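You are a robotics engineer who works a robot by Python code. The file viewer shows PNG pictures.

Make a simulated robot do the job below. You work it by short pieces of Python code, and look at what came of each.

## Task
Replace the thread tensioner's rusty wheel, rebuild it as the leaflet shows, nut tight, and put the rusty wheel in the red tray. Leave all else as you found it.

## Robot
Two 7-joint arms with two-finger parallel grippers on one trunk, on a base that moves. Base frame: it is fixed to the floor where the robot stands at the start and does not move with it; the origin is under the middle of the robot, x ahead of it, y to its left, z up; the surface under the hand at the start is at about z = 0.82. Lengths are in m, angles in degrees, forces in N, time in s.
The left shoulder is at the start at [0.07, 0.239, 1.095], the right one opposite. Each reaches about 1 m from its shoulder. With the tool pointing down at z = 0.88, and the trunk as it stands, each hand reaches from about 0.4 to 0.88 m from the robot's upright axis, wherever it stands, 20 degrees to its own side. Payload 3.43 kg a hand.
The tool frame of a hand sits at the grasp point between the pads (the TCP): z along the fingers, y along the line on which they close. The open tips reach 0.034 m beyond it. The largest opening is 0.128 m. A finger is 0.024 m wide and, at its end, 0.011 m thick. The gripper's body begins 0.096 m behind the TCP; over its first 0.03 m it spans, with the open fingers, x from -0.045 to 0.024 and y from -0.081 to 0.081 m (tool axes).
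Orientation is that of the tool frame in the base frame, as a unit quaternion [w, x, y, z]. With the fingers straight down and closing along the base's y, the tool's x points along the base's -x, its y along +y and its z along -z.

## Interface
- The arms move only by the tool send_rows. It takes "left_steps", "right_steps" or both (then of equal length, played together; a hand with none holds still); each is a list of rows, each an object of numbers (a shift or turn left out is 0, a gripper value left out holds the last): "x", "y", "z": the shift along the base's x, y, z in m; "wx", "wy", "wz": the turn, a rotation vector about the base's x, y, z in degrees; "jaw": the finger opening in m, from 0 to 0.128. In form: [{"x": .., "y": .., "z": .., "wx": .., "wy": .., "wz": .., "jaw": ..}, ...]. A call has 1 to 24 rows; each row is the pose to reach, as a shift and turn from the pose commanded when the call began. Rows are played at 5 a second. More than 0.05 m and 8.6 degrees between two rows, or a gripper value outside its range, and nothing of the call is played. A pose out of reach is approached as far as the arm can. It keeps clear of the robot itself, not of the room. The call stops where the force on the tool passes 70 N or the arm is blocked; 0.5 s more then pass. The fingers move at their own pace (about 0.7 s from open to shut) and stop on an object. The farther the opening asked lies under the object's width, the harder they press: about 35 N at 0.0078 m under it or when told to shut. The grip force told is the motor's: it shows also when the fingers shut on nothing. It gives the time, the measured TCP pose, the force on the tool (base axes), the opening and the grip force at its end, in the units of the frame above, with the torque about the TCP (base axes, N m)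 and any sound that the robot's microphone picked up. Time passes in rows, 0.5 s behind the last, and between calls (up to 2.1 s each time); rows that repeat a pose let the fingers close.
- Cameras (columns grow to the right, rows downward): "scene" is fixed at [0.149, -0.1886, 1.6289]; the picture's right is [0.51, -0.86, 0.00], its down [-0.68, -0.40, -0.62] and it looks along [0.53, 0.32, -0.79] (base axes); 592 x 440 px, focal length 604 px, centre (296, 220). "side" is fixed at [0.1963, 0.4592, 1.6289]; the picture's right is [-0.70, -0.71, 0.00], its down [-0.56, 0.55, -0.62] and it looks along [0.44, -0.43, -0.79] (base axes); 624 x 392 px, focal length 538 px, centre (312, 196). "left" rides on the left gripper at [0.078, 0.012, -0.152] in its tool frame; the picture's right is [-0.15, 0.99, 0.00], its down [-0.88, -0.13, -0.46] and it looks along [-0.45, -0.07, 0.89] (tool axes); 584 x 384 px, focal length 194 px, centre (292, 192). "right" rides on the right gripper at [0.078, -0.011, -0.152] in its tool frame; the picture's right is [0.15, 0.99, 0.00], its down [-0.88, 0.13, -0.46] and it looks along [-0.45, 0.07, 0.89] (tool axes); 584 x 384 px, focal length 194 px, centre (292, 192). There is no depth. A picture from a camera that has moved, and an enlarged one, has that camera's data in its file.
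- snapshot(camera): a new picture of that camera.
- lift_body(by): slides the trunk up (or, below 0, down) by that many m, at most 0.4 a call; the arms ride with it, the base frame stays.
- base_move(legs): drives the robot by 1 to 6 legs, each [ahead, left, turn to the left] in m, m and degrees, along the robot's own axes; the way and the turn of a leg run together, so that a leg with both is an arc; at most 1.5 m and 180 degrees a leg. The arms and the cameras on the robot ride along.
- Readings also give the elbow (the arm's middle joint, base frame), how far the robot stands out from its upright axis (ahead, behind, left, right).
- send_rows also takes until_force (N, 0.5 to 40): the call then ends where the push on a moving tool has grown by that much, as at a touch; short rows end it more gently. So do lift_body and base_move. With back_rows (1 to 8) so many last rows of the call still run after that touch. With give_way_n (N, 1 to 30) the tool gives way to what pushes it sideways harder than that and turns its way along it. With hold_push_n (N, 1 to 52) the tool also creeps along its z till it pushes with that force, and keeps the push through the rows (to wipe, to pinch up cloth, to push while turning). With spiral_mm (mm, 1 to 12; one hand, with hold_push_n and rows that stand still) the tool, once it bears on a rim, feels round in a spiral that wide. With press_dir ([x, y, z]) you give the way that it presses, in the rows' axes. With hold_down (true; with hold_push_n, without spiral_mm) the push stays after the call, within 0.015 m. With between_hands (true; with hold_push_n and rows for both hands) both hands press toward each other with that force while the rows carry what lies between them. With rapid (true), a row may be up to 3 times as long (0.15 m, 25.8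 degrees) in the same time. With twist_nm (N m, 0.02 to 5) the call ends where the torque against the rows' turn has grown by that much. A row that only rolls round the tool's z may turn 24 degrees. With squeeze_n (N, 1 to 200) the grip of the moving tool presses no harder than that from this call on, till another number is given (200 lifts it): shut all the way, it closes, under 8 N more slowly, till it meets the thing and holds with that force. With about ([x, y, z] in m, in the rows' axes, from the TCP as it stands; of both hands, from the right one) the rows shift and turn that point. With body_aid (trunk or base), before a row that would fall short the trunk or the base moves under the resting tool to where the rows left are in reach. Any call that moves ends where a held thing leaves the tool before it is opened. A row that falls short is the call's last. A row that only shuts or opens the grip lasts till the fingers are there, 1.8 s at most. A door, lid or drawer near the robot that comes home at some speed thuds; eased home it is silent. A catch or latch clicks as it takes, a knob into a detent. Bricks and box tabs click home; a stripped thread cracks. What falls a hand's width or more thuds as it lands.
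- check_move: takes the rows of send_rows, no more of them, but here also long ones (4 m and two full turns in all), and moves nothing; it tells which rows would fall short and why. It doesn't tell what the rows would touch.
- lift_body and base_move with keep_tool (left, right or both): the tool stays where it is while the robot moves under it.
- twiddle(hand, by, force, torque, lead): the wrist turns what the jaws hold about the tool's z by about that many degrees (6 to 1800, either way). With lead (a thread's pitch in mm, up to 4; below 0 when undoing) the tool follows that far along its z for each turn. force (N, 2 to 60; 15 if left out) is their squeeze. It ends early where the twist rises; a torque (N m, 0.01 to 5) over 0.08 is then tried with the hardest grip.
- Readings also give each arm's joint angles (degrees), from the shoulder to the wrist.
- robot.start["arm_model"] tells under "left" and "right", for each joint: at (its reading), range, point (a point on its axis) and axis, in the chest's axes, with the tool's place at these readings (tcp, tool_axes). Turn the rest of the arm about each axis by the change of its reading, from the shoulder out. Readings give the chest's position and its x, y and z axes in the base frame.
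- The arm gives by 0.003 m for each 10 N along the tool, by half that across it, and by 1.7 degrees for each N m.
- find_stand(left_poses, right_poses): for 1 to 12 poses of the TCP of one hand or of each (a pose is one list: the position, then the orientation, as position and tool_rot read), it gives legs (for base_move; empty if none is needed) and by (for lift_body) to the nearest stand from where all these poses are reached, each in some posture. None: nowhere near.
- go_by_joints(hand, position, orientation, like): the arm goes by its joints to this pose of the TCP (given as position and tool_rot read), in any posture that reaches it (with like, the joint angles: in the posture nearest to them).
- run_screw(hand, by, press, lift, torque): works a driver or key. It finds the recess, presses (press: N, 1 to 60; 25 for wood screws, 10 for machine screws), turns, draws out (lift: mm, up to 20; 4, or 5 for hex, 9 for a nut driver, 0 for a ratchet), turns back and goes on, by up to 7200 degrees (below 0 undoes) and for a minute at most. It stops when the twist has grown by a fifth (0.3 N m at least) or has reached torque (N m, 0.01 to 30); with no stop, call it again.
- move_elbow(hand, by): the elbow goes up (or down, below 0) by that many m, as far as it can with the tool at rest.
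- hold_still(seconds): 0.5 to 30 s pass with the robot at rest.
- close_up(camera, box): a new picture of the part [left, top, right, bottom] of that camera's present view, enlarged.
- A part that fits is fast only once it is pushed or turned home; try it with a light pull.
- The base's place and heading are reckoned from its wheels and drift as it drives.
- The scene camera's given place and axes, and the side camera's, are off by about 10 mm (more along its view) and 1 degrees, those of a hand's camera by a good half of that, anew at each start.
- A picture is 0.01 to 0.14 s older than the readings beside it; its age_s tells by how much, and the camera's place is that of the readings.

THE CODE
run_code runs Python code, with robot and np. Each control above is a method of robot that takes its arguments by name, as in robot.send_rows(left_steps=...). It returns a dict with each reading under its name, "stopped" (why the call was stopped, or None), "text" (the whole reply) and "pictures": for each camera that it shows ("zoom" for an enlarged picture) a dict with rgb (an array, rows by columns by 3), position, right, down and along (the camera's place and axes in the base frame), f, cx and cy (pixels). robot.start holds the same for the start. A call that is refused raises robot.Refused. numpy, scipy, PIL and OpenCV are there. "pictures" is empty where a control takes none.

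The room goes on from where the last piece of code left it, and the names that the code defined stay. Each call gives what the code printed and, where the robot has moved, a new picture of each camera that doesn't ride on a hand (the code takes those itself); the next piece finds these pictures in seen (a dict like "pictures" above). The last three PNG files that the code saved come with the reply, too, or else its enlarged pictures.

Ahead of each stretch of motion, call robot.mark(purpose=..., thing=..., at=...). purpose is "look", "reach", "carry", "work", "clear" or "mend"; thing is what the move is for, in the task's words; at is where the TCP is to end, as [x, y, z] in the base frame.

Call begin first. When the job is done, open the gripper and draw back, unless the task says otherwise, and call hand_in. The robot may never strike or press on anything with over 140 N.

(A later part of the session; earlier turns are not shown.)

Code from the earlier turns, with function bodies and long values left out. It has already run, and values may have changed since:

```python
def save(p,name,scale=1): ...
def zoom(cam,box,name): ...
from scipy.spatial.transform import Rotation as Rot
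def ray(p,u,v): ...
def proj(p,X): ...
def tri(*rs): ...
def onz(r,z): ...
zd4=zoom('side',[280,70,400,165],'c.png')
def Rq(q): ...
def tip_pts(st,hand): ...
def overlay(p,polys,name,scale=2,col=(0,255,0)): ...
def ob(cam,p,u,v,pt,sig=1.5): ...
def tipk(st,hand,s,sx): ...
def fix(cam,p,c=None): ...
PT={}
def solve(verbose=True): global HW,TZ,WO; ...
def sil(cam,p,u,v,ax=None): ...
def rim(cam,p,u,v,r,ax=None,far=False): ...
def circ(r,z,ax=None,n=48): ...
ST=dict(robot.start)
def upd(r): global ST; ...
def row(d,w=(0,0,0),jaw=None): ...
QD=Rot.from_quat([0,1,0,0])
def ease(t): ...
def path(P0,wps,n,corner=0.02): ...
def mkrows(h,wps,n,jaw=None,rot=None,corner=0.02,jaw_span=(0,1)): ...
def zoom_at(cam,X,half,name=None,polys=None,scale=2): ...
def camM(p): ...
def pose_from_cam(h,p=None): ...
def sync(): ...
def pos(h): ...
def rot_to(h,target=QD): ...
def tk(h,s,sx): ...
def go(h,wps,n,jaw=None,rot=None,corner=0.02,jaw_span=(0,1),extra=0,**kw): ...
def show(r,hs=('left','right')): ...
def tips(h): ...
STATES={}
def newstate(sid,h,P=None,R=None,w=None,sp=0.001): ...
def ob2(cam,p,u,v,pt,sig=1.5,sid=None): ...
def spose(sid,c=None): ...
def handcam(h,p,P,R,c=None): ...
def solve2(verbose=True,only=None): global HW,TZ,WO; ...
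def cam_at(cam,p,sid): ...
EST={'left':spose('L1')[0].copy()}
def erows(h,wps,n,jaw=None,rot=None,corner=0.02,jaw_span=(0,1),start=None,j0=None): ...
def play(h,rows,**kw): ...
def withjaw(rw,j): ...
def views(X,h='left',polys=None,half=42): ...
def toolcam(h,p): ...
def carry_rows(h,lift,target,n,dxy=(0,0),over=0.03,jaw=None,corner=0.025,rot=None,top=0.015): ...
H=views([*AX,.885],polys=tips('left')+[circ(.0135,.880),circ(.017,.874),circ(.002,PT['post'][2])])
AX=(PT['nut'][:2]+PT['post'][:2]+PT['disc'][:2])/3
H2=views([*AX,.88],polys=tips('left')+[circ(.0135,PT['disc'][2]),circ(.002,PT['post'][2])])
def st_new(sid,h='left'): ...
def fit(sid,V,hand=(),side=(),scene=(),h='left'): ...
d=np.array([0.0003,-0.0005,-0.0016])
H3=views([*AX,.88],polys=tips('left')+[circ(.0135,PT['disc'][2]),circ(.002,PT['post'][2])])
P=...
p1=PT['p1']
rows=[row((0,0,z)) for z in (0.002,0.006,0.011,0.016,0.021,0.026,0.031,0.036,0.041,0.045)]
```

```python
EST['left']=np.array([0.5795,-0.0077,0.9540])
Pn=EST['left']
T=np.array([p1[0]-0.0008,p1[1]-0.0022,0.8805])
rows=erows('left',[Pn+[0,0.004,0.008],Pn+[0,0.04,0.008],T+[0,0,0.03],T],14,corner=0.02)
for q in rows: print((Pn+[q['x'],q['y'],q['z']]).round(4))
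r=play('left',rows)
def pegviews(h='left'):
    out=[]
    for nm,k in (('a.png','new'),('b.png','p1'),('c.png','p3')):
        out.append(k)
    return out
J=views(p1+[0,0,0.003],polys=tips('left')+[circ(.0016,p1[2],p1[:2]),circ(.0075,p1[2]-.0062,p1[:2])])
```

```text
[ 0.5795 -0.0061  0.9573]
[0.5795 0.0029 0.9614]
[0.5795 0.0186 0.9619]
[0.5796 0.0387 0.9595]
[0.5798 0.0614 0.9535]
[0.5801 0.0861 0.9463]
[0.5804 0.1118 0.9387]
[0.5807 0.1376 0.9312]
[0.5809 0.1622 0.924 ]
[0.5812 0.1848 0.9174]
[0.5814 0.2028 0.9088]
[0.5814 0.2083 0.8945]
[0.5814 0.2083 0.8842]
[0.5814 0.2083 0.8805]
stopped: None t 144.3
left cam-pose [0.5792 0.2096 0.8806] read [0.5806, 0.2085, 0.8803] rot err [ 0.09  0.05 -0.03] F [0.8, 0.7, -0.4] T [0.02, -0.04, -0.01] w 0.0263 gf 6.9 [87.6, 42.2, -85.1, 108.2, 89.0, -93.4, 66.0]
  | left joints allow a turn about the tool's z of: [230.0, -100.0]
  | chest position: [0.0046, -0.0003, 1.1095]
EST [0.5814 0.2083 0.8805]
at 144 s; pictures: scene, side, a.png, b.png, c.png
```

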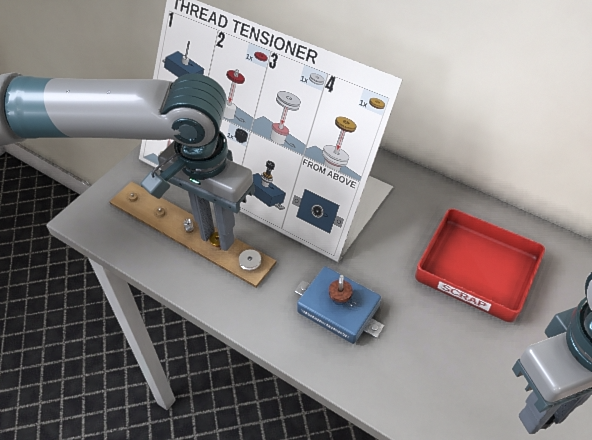

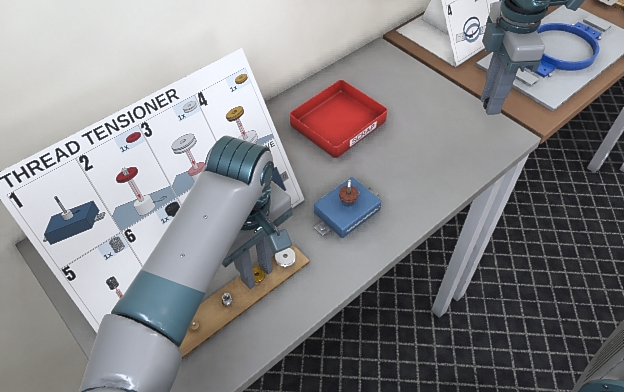

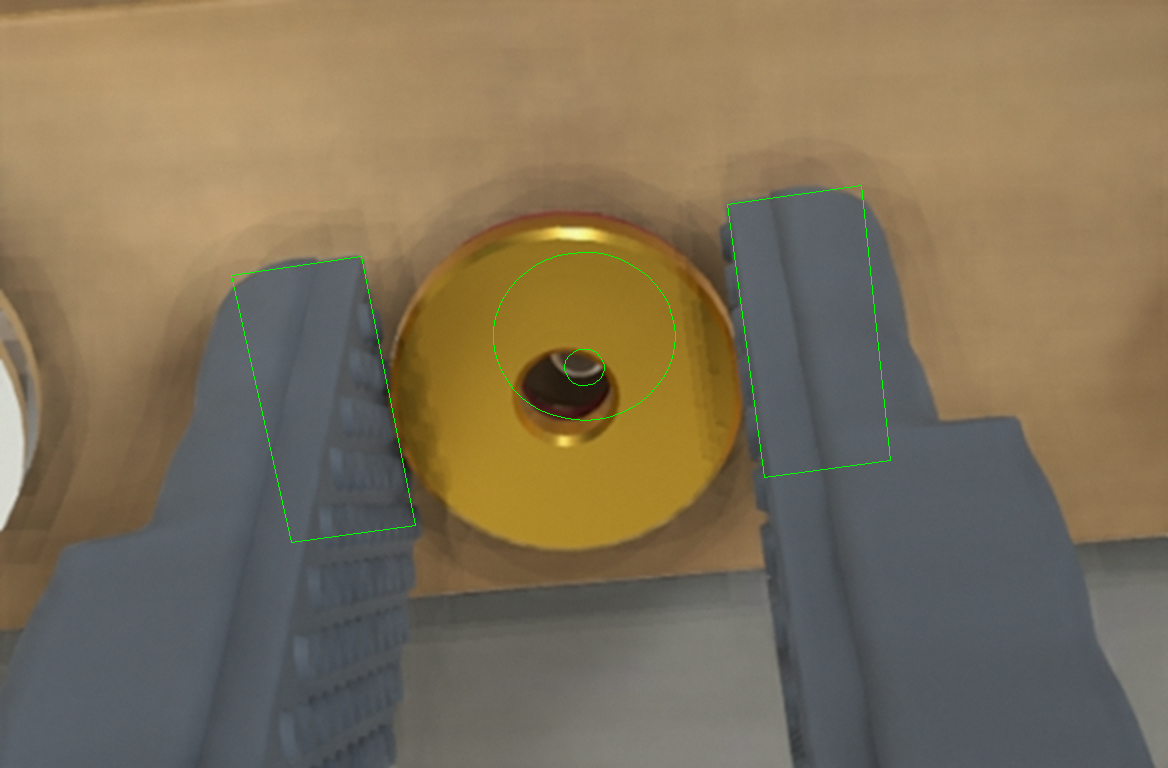

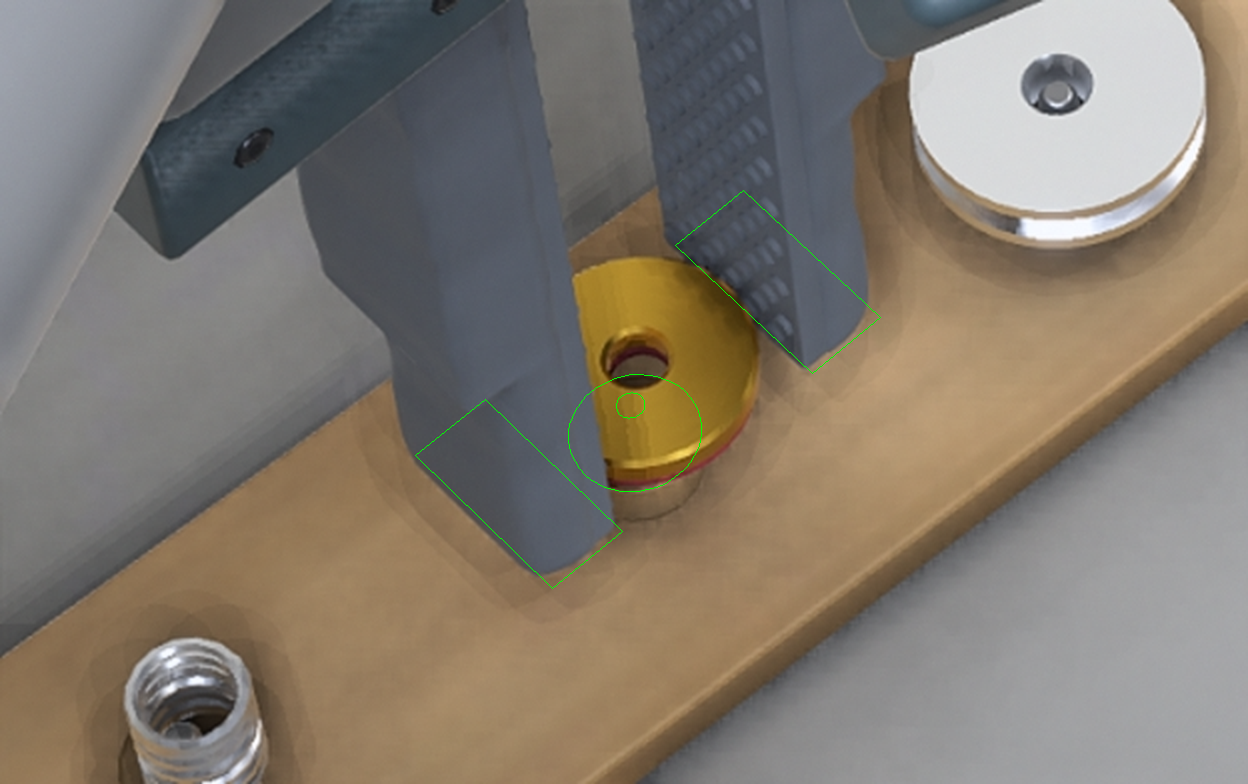

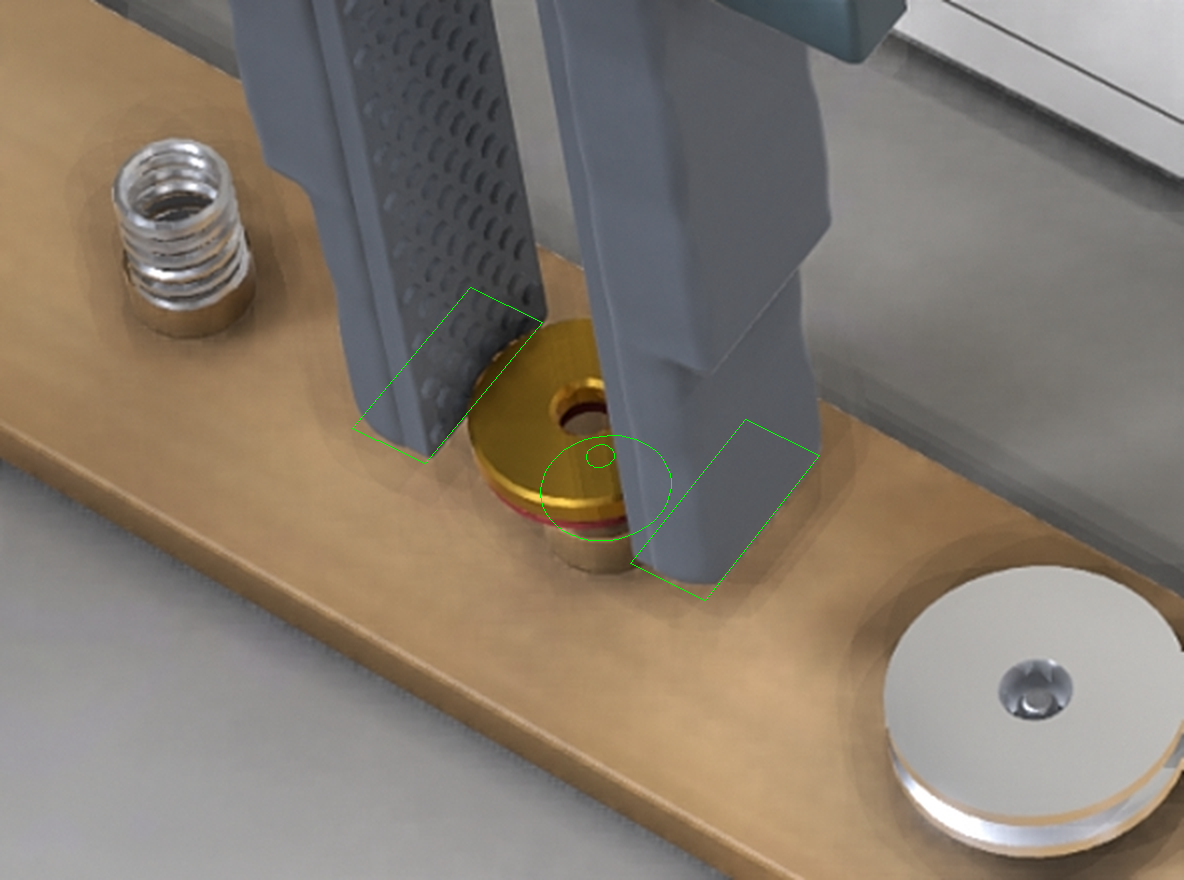

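```python
P,R=fit('L8',J,hand=[((-1,1),361,256),((1,1),728,205),('p1',577,352)],side=[((-1,1),806,367),('new',1057,84)],scene=[((1,1),428,459),((1,-1),547,315),((-1,1),635,556),('new',1036,689)])
dt=onz(ray(toolcam('left',J[0]),566/2,397/2),0.0296);print('disc in tool',dt)
dc=P+R@dt;print('disc top centre',dc,'pin',PT['p1'],'shift',PT['p1'][:2]-dc[:2])
# from the side camera too
print(tri(ray(cam_at('left',J[0],'L8'),566/2,397/2),ray(fix('side',J[1]),636/2,357/2),ray(fix('scene',J[2]),586/2,407/2)))
```

```text
L8 [0.5804 0.2097 0.8805] [-0.08 -0.09  0.06] corr [0.0005 0.0007 0.0001] tip centre [0.5804 0.2097 0.8465]
disc in tool [-0.0004 -0.0001  0.0296]
disc top centre [0.5808 0.2096 0.8509] pin [0.5821 0.2103 0.8397] shift [0.0013 0.0007]
(array([0.5805, 0.2097, 0.8516]), [0.0, 0.0001, 0.0])
at 144 s; pictures: none, as the robot has not moved
```

```python
dx,dy=0.0014,0.0005
rows=[row((dx,dy,-0.001)),row((dx,dy,-0.003))]+[row((dx,dy,z)) for z in (-0.0055,-0.008,-0.0105,-0.0122,-0.0135)]
r=play('left',rows,until_force=3)
J2=views(p1,polys=tips('left')+[circ(.0016,p1[2],p1[:2])])
```

```text
stopped: None t 145.9
left cam-pose [0.5826 0.2111 0.8687] read [0.583, 0.2088, 0.8693] rot err [ 0.01  0.   -0.1 ] F [0.6, 0.7, 3.1] T [0.02, 0.0, 0.01] w 0.0263 gf 6.7 [86.5, 42.2, -85.5, 107.8, 87.9, -92.6, 65.6]
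  | left joints allow a turn about the tool's z of: [230.0, -100.0]
  | chest position: [0.0046, -0.0003, 1.1096]
EST [0.5818 0.2102 0.867 ]
at 146 s; pictures: scene, side, a.png, b.png, c.png
```

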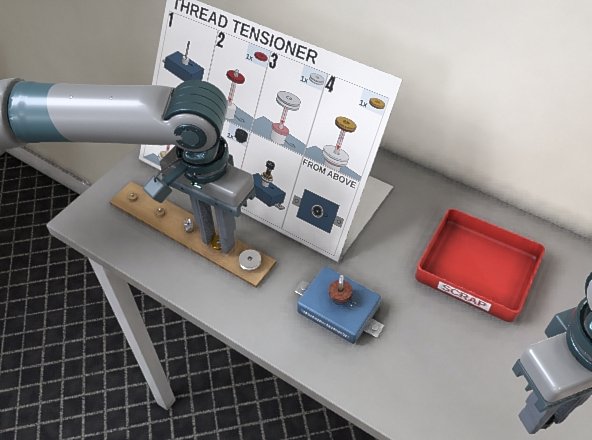

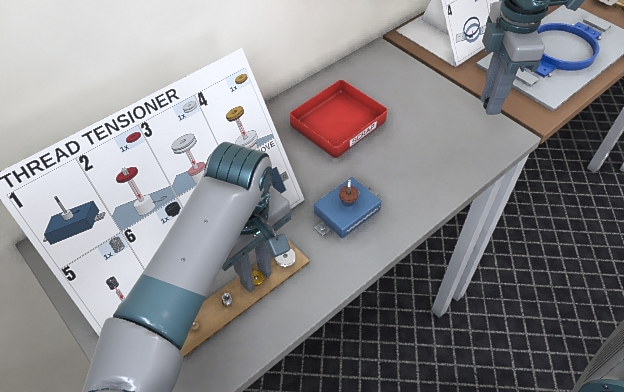

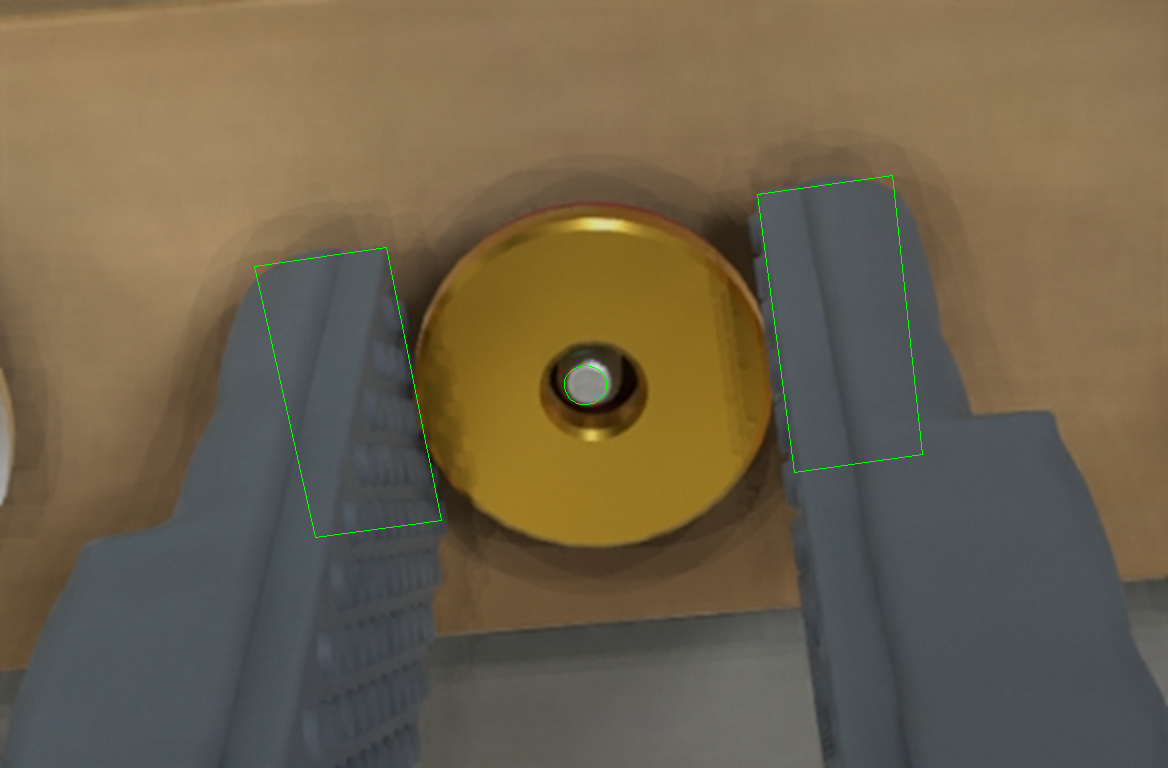

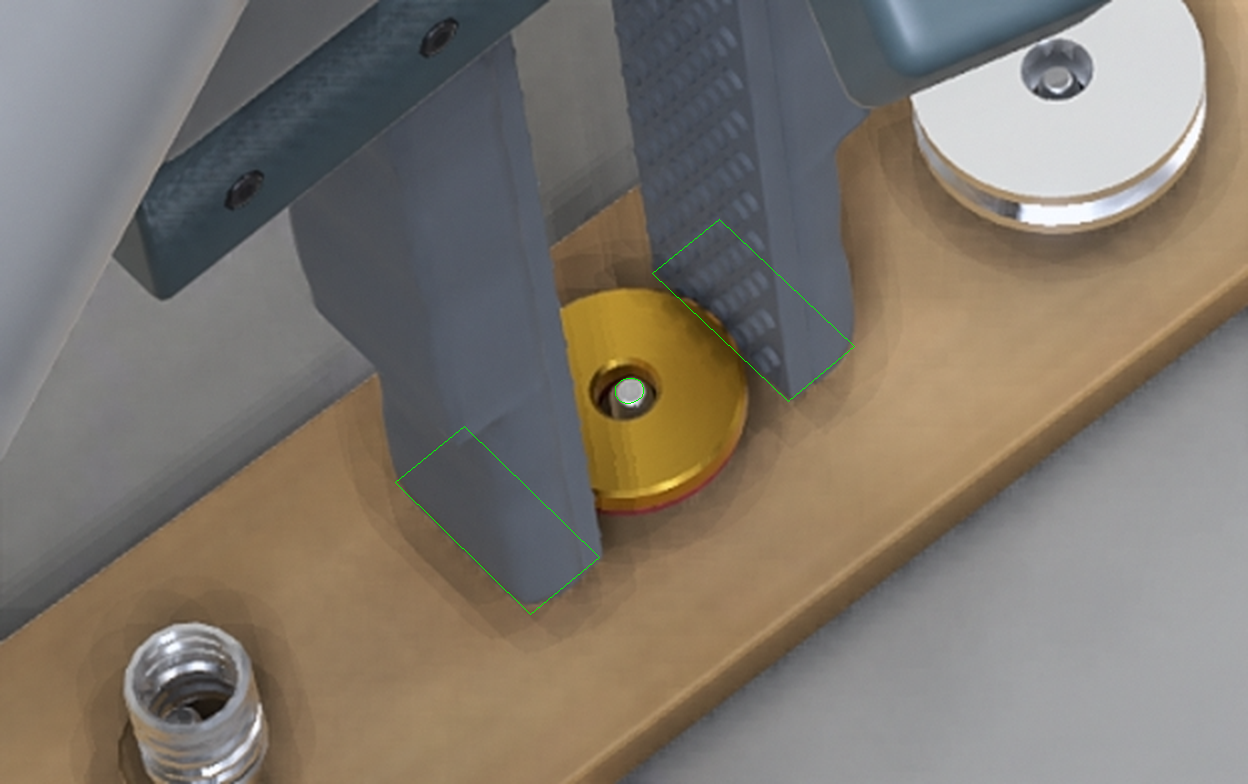

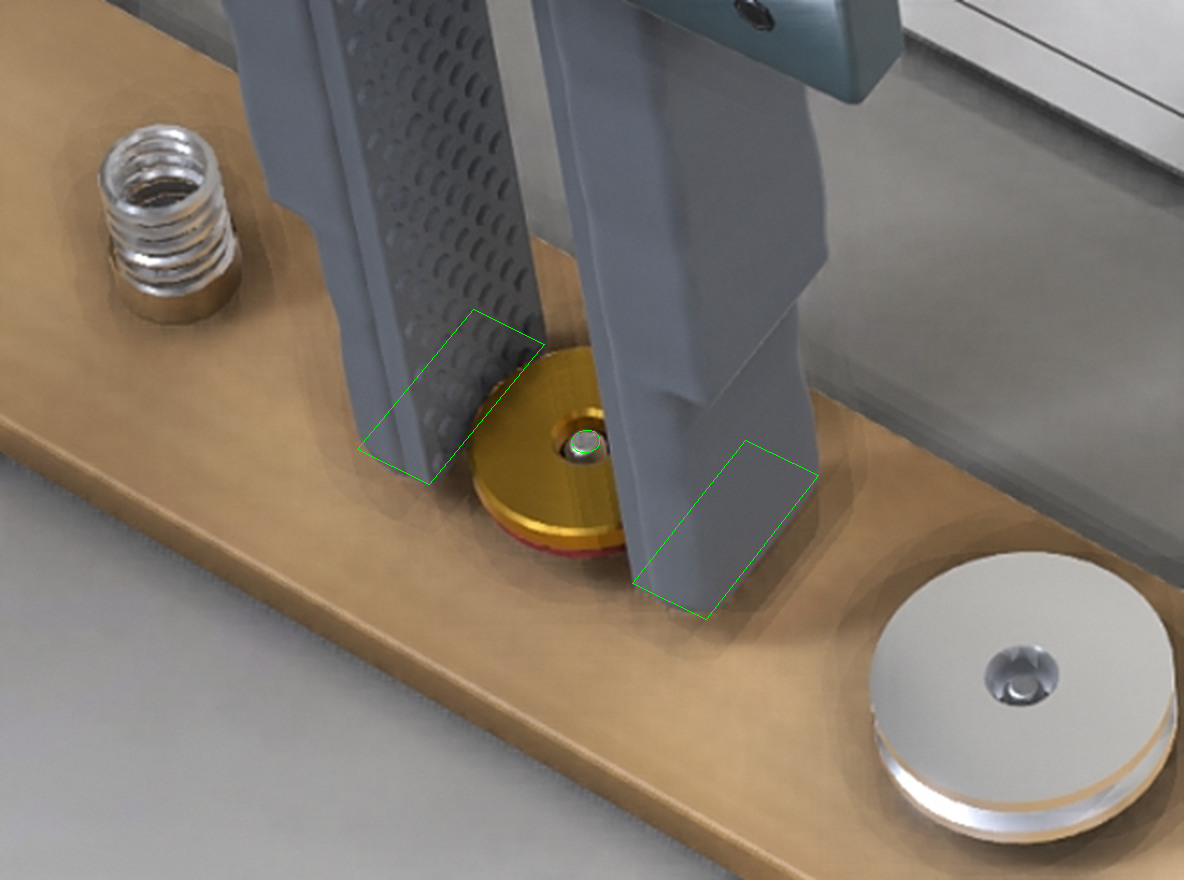

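```python
print('wire',tri(ray(cam_at('left',H[0],'L5'),248/2,284/2),ray(fix('scene',H[2]),822/2,732/2),ray(fix('side',H[1]),786/2,415/2)))
DISC_PARK=(pos('left')+np.array(ST['left_position']))/2
EST['left']=np.array([0.5824,0.2108,0.8675])
Pn=EST['left']
robot.mark(purpose='clear',thing='yellow disc',at=list(Pn+[0,0,0.018]))
rows=[row((0,0,0),jaw=0.036),row((0,0,0.003)),row((0,0,0.010)),row((0,0,0.019))]
r=play('left',rows)
AX=(PT['nut'][:2]+PT['post'][:2])/2
robot.mark(purpose='reach',thing='rusty wheel',at=[AX[0],AX[1],0.899])
Pn=EST['left'];tx,ty=AX[0],AX[1]+0.0018
rows=erows('left',[Pn+[0,-0.008,0.035],(tx,ty+0.06,0.964),(tx,ty,0.962),(tx,ty,0.899)],16,corner=0.022)
rows[3]['jaw']=0.047
for q in rows: print((Pn+[q['x'],q['y'],q['z']]).round(4),q.get('jaw'))
r=play('left',rows)
K=views([*AX,.878],polys=tips('left')+[circ(.017,.874),circ(.002,PT['post'][2])],half=46)
```

```text
wire (array([ 0.5778, -0.038 ,  0.855 ]), [0.0003, 0.0002, 0.0001])
stopped: None t 147.5
left cam-pose [0.5823 0.2083 0.8852] read [0.5827, 0.2076, 0.8859] rot err [ 0.03 -0.   -0.07] F [-0.5, 0.0, 0.2] T [0.03, 0.01, 0.0] w 0.0367 gf 0.1 [87.8, 42.0, -84.6, 107.9, 89.3, -94.0, 65.9]
  | left joints allow a turn about the tool's z of: [230.0, -100.0]
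  | chest position: [0.0046, -0.0004, 1.1095]
EST [0.5824 0.2108 0.8865]
[0.5824 0.21   0.8898] None
[0.5824 0.2079 0.8991] None
[0.5824 0.2031 0.9131] None
[0.5821 0.1883 0.9251] 0.047
[0.5817 0.1665 0.9319] None
[0.5813 0.142  0.9389] None
[0.5808 0.1158 0.9463] None
[0.5803 0.0887 0.9541] None
[0.5798 0.0615 0.9611] None
[0.5796 0.0344 0.9633] None
[0.5796 0.0089 0.9618] None
[ 0.5796 -0.0056  0.9461] None
[ 0.5796 -0.0061  0.9269] None
[ 0.5796 -0.0061  0.912 ] None
[ 0.5796 -0.0061  0.9024] None
[ 0.5796 -0.0061  0.899 ] None
stopped: None t 151.1
left cam-pose [ 0.5806 -0.0061  0.898 ] read [0.582, -0.0078, 0.898] rot err [ 0.01 -0.01 -0.05] F [0.2, 0.1, -0.8] T [0.03, -0.04, -0.02] w 0.0475 gf 0.0 [90.2, 15.3, -85.9, 96.4, 90.2, -94.0, 81.2]
  | left joints allow a turn about the tool's z of: [250.0, -90.0]
  | chest position: [0.0044, -0.0016, 1.1089]
EST [ 0.5796 -0.0061  0.899 ]
at 151 s; pictures: scene, side, a.png, b.png, c.png
```

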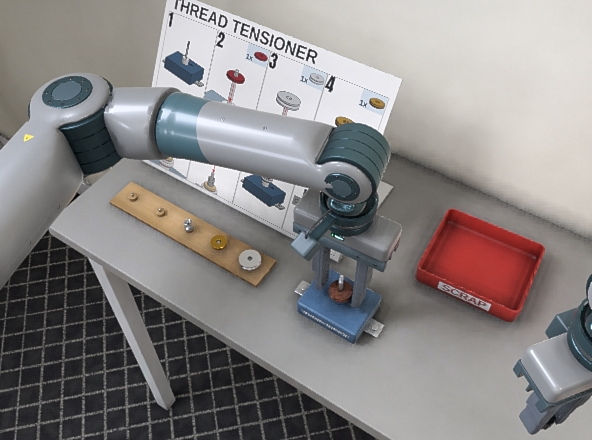

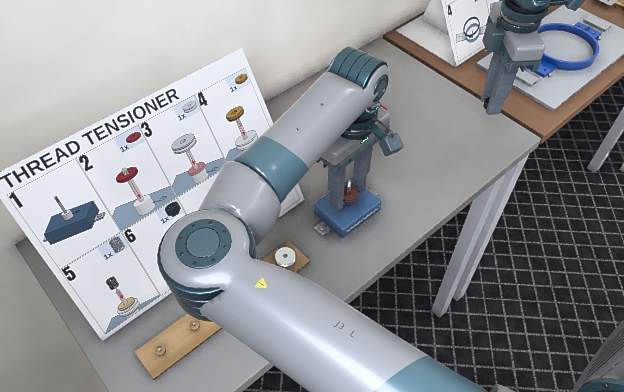

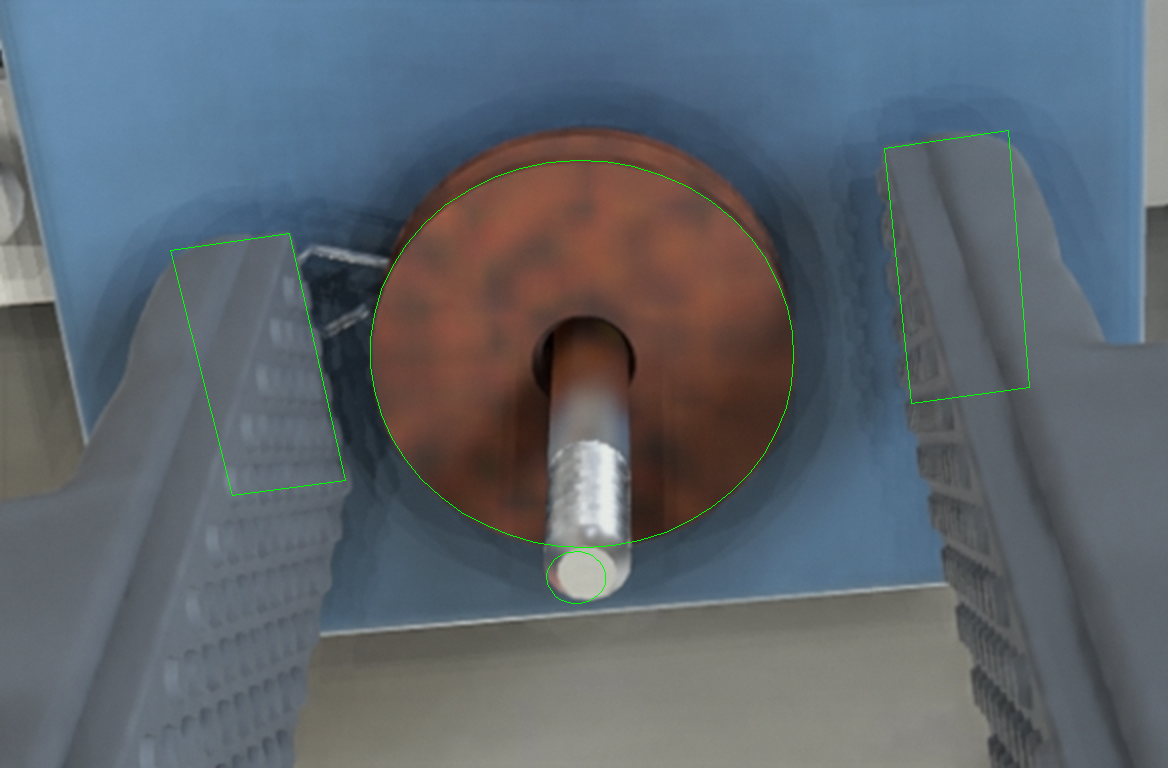

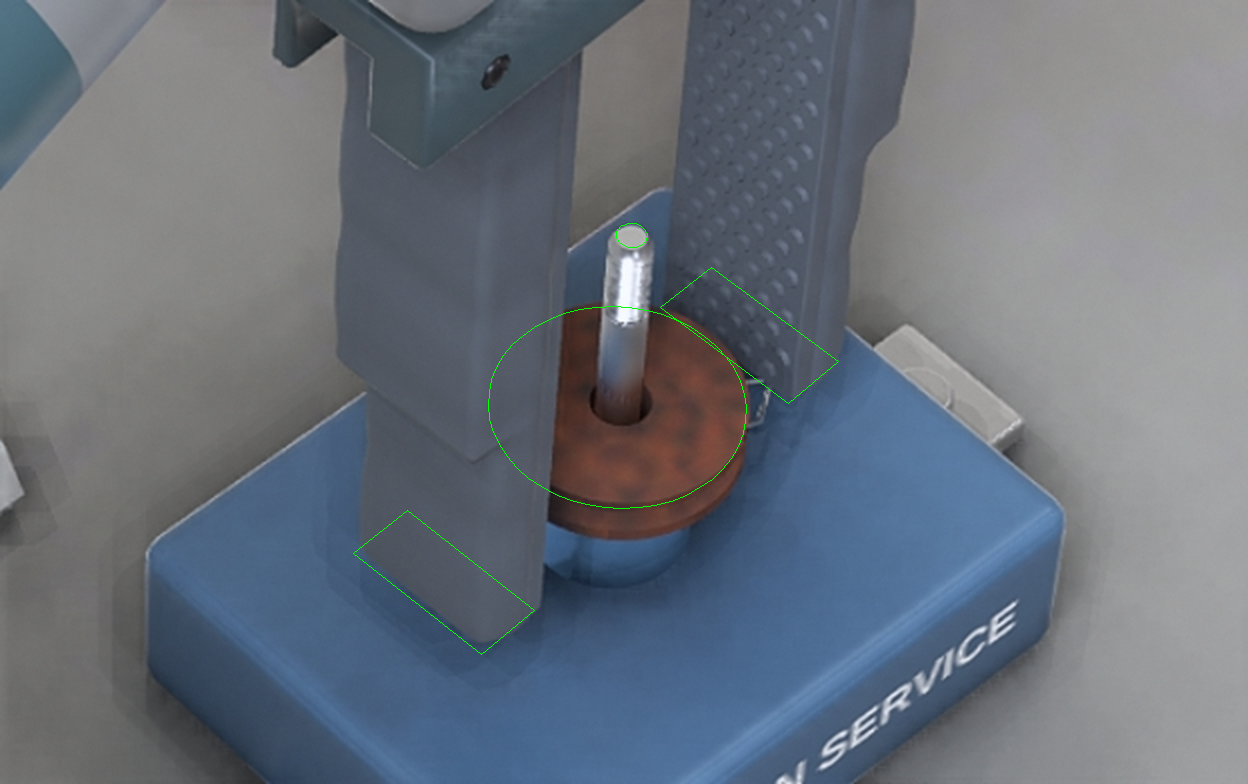

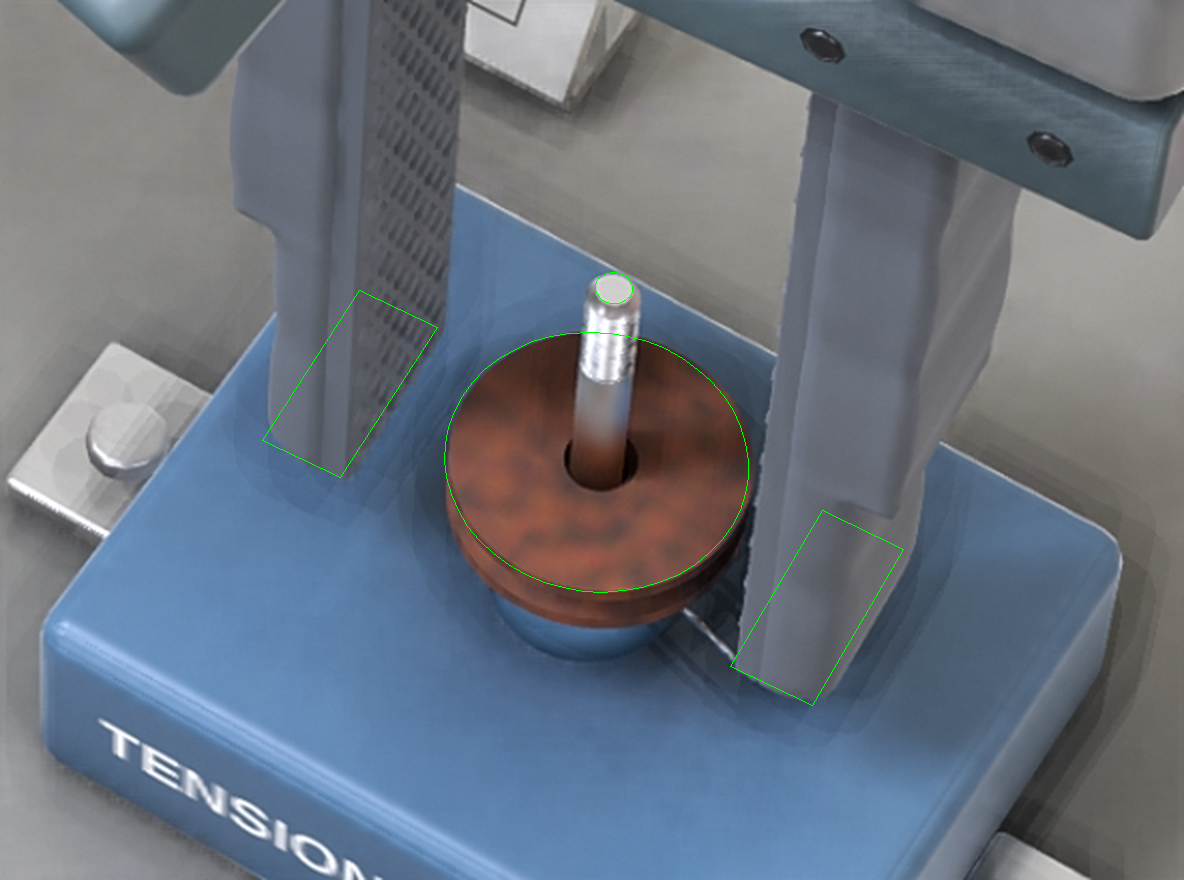

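```python
P,R=fit('L9',K,hand=[((-1,1),290,233),((1,1),885,148),('post',583,573)],side=[((-1,1),793,397),('post',631,236)],scene=[((1,1),345,479),((-1,1),737,667),('post',614,288)])
d=np.array([PT['post'][0]-P[0],PT['post'][1]-P[1],0.0])*0.8; print(d)
r=play('left',[row(d),row(d),row(d,jaw=0.0)],squeeze_n=14)
robot.mark(purpose='carry',thing='rusty wheel',at=[0.73,-0.14,0.86])
if r['left_grip_width']>0.03:
    rows=[row((0,0,z)) for z in (0.002,0.006,0.011,0.016,0.021,0.026,0.031,0.036,0.041,0.046,0.051,0.055)]
    r=play('left',rows,until_force=8)
K2=views([*AX,.89],polys=tips('left')+[circ(.002,PT['post'][2])],half=46)
```

```text
L9 [ 0.5807 -0.0068  0.8983] [-0.06  0.03  0.08] corr [-0.0006  0.0002  0.0003] tip centre [ 0.5807 -0.0068  0.8643]
[-0.0008 -0.001   0.    ]
stopped: None t 152.8
left cam-pose [ 0.5805 -0.0068  0.8985] read [0.5789, -0.0088, 0.8986] rot err [ 0.1   0.01 -0.24] F [-0.1, 0.2, 0.5] T [-0.04, 0.01, -0.03] w 0.033 gf 13.4 [90.1, 15.2, -85.8, 96.6, 90.2, -93.9, 81.5]
  | left_mean force: [0.04, -0.07, -0.08]
  | right_mean force: [0.08, 0.13, 0.14]
  | left joints allow a turn about the tool's z of: [250.0, -90.0]
  | chest position: [0.0044, -0.0016, 1.1089]
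EST [ 0.5799 -0.0078  0.8983]
stopped: None t 155.7
left cam-pose [ 0.579  -0.0079  0.9536] read [0.5801, -0.0092, 0.9538] rot err [ 0.05 -0.01 -0.09] F [-0.5, 0.5, -0.1] T [0.0, -0.01, 0.02] w 0.033 gf 13.6 [94.1, 14.8, -82.7, 95.5, 94.4, -97.8, 81.3]
  | left joints allow a turn about the tool's z of: [250.0, -90.0]
  | chest position: [0.0043, -0.0017, 1.1089]
EST [ 0.5799 -0.0078  0.9533]
at 156 s; pictures: scene, side, a.png, b.png, c.png
```

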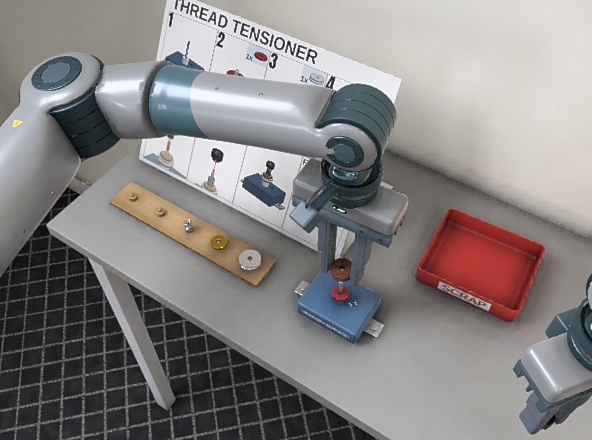

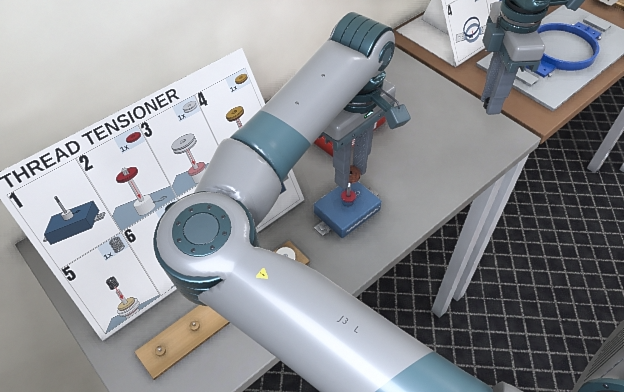

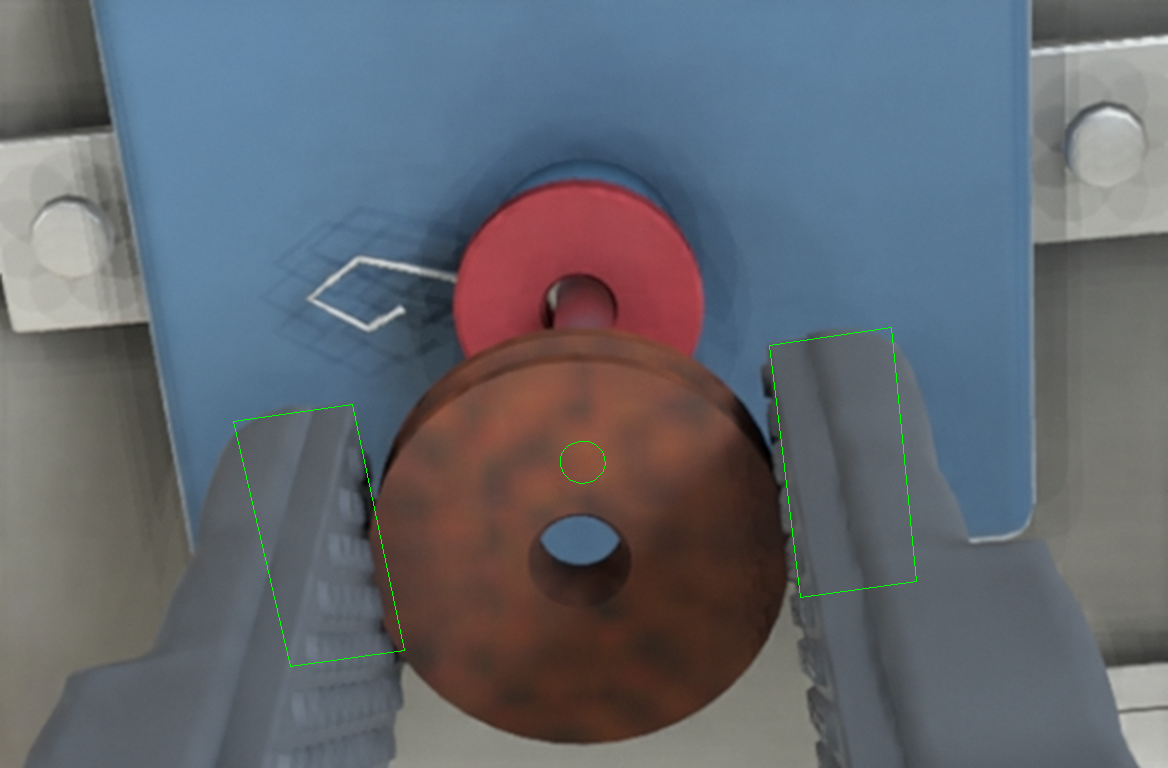

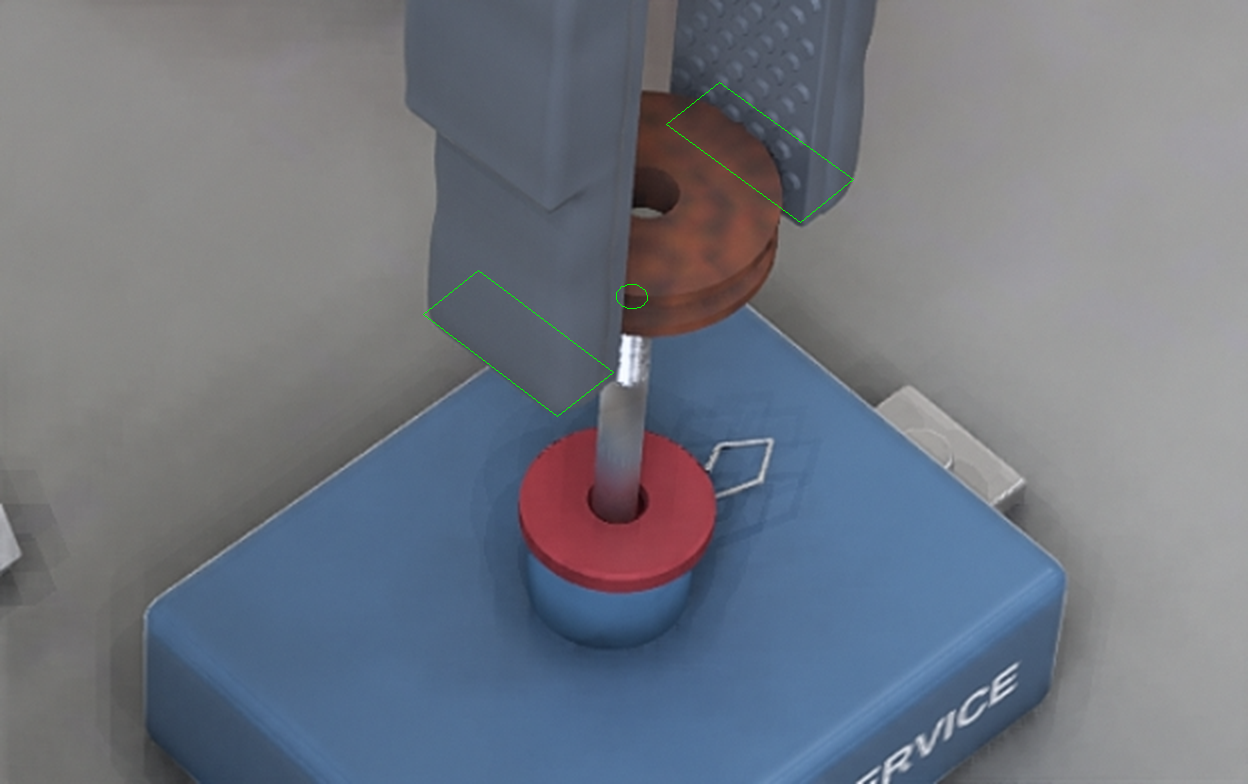

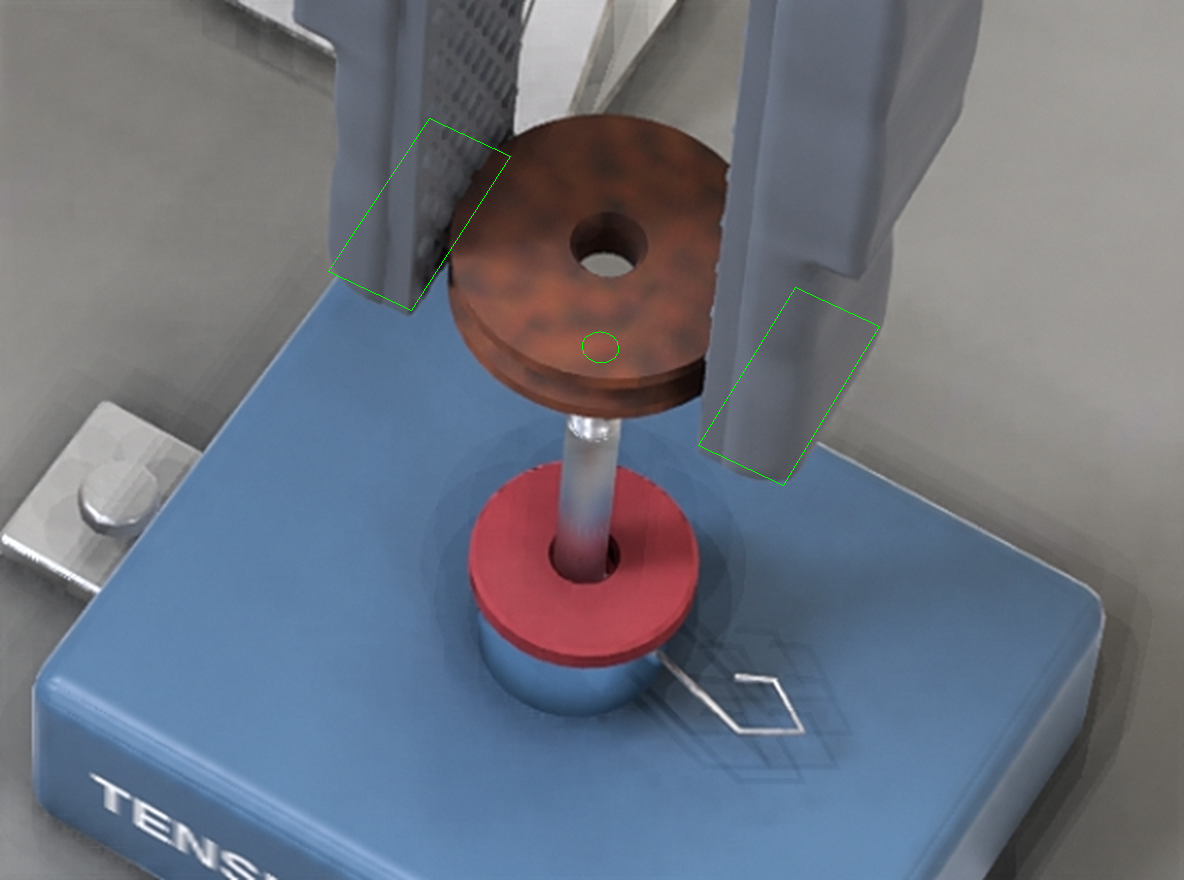

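```python
zt=zoom('scene',[405,200,555,330],'a.png')
```

```text
at 156 s; pictures: a.png
```

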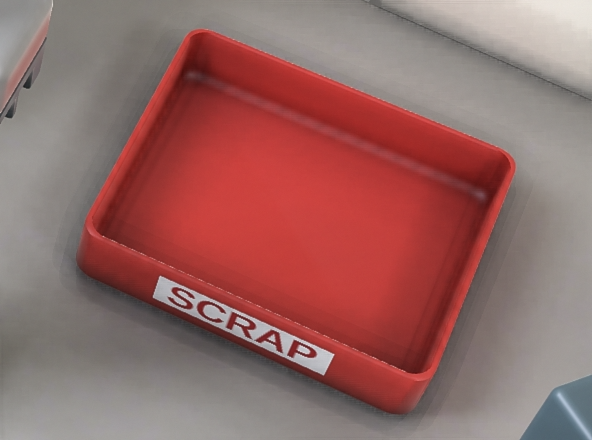

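```python
s_,d_=fix('scene',zt),fix('side',zd4)
for a_,b_ in (((198,31),(107,180)),((512,158),(316,42)),((428,377),(507,162)),((88,230),(295,320))):
    print(tri(ray(s_,*a_),ray(d_,*b_)))
print('bottom corner',tri(ray(s_,80,268),ray(d_,295,361)))
Pn=EST['left']
for T in [(0.735,-0.14,0.8595),(0.73,-0.138,0.8595),(0.728,-0.135,0.8595)]:
    T=np.array(T)
    rows=erows('left',[Pn+[0.003,-0.003,0.007],T+[0,0,0.07],T],14,corner=0.03)
    print(T,robot.check_move(left_steps=rows)['text'])
```

```text
(array([ 0.8194, -0.0893,  0.8522]), [0.0001, 0.0001])
(array([ 0.82  , -0.2421,  0.8513]), [0.0005, 0.0005])
(array([ 0.6875, -0.2432,  0.8518]), [0.0006, 0.0006])
(array([ 0.6868, -0.0881,  0.8508]), [0.0002, 0.0002])
bottom corner (array([ 0.6865, -0.0893,  0.8209]), [0.0003, 0.0003])
[ 0.735  -0.14    0.8595] every row is in reach
[ 0.73   -0.138   0.8595] every row is in reach
[ 0.728  -0.135   0.8595] every row is in reach
at 156 s; pictures: scene, side
```

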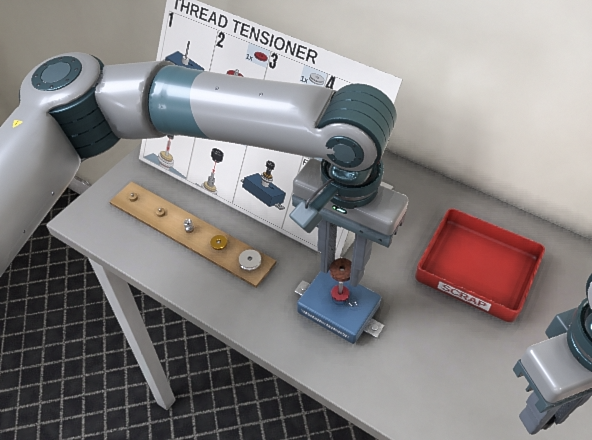

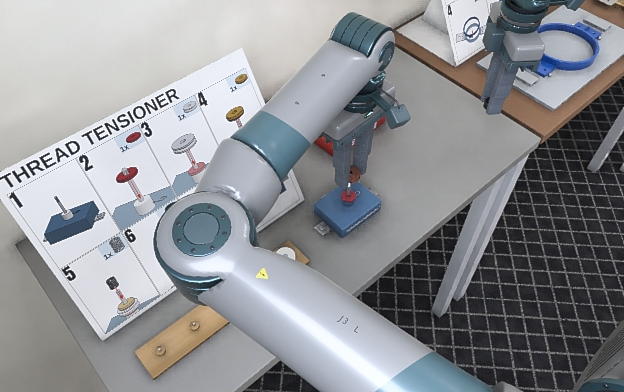

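```python
T=np.array([0.735,-0.14,0.867])
robot.mark(purpose='carry',thing='rusty wheel',at=[0.735,-0.14,0.858])
rows=erows('left',[Pn+[0.004,-0.004,0.007],T+[0,0,0.06],T],14,corner=0.03)
r=play('left',rows)
r=play('left',[row((0,0,z)) for z in (-0.003,-0.006,-0.008,-0.010,-0.012)],until_force=2.5)
M=views([0.735,-0.14,0.83],half=60)
```

```text
stopped: None t 159.0
left cam-pose [ 0.7364 -0.1415  0.8652] read [0.7361, -0.1435, 0.8671] rot err [-0.08 -0.08 -0.07] F [0.1, 0.0, -1.2] T [0.01, 0.0, 0.01] w 0.033 gf 13.7 [88.7, -19.5, -85.8, 23.6, 85.1, -90.3, 43.1]
  | left joints allow a turn about the tool's z of: [210.0, -130.0]
  | chest position: [0.0054, -0.0016, 1.1114]
EST [ 0.735 -0.14   0.867]
stopped: stopped in row 5 (left hand): the force on the tool changed by as much as was asked; the commanded pose now lies on the row's line, as far along as the tool got t 160.7
left cam-pose [ 0.7349 -0.1407  0.858 ] read [0.7369, -0.1407, 0.8572] rot err [-0.12 -0.25 -0.14] F [-0.9, -0.5, 2.0] T [0.01, 0.0, 0.0] w 0.033 gf 13.0 [87.9, -19.4, -85.8, 23.7, 84.6, -89.8, 43.1]
  | left joints allow a turn about the tool's z of: [210.0, -130.0]
  | chest position: [0.0052, -0.0016, 1.1114]
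  | stopped in row 5 (left hand): the force on the tool changed by as much as was asked; the commanded pose now lies on the row's line, as far along as the tool got
EST [ 0.7359 -0.1407  0.8576]
at 161 s; pictures: scene, side, a.png, b.png, c.png
```

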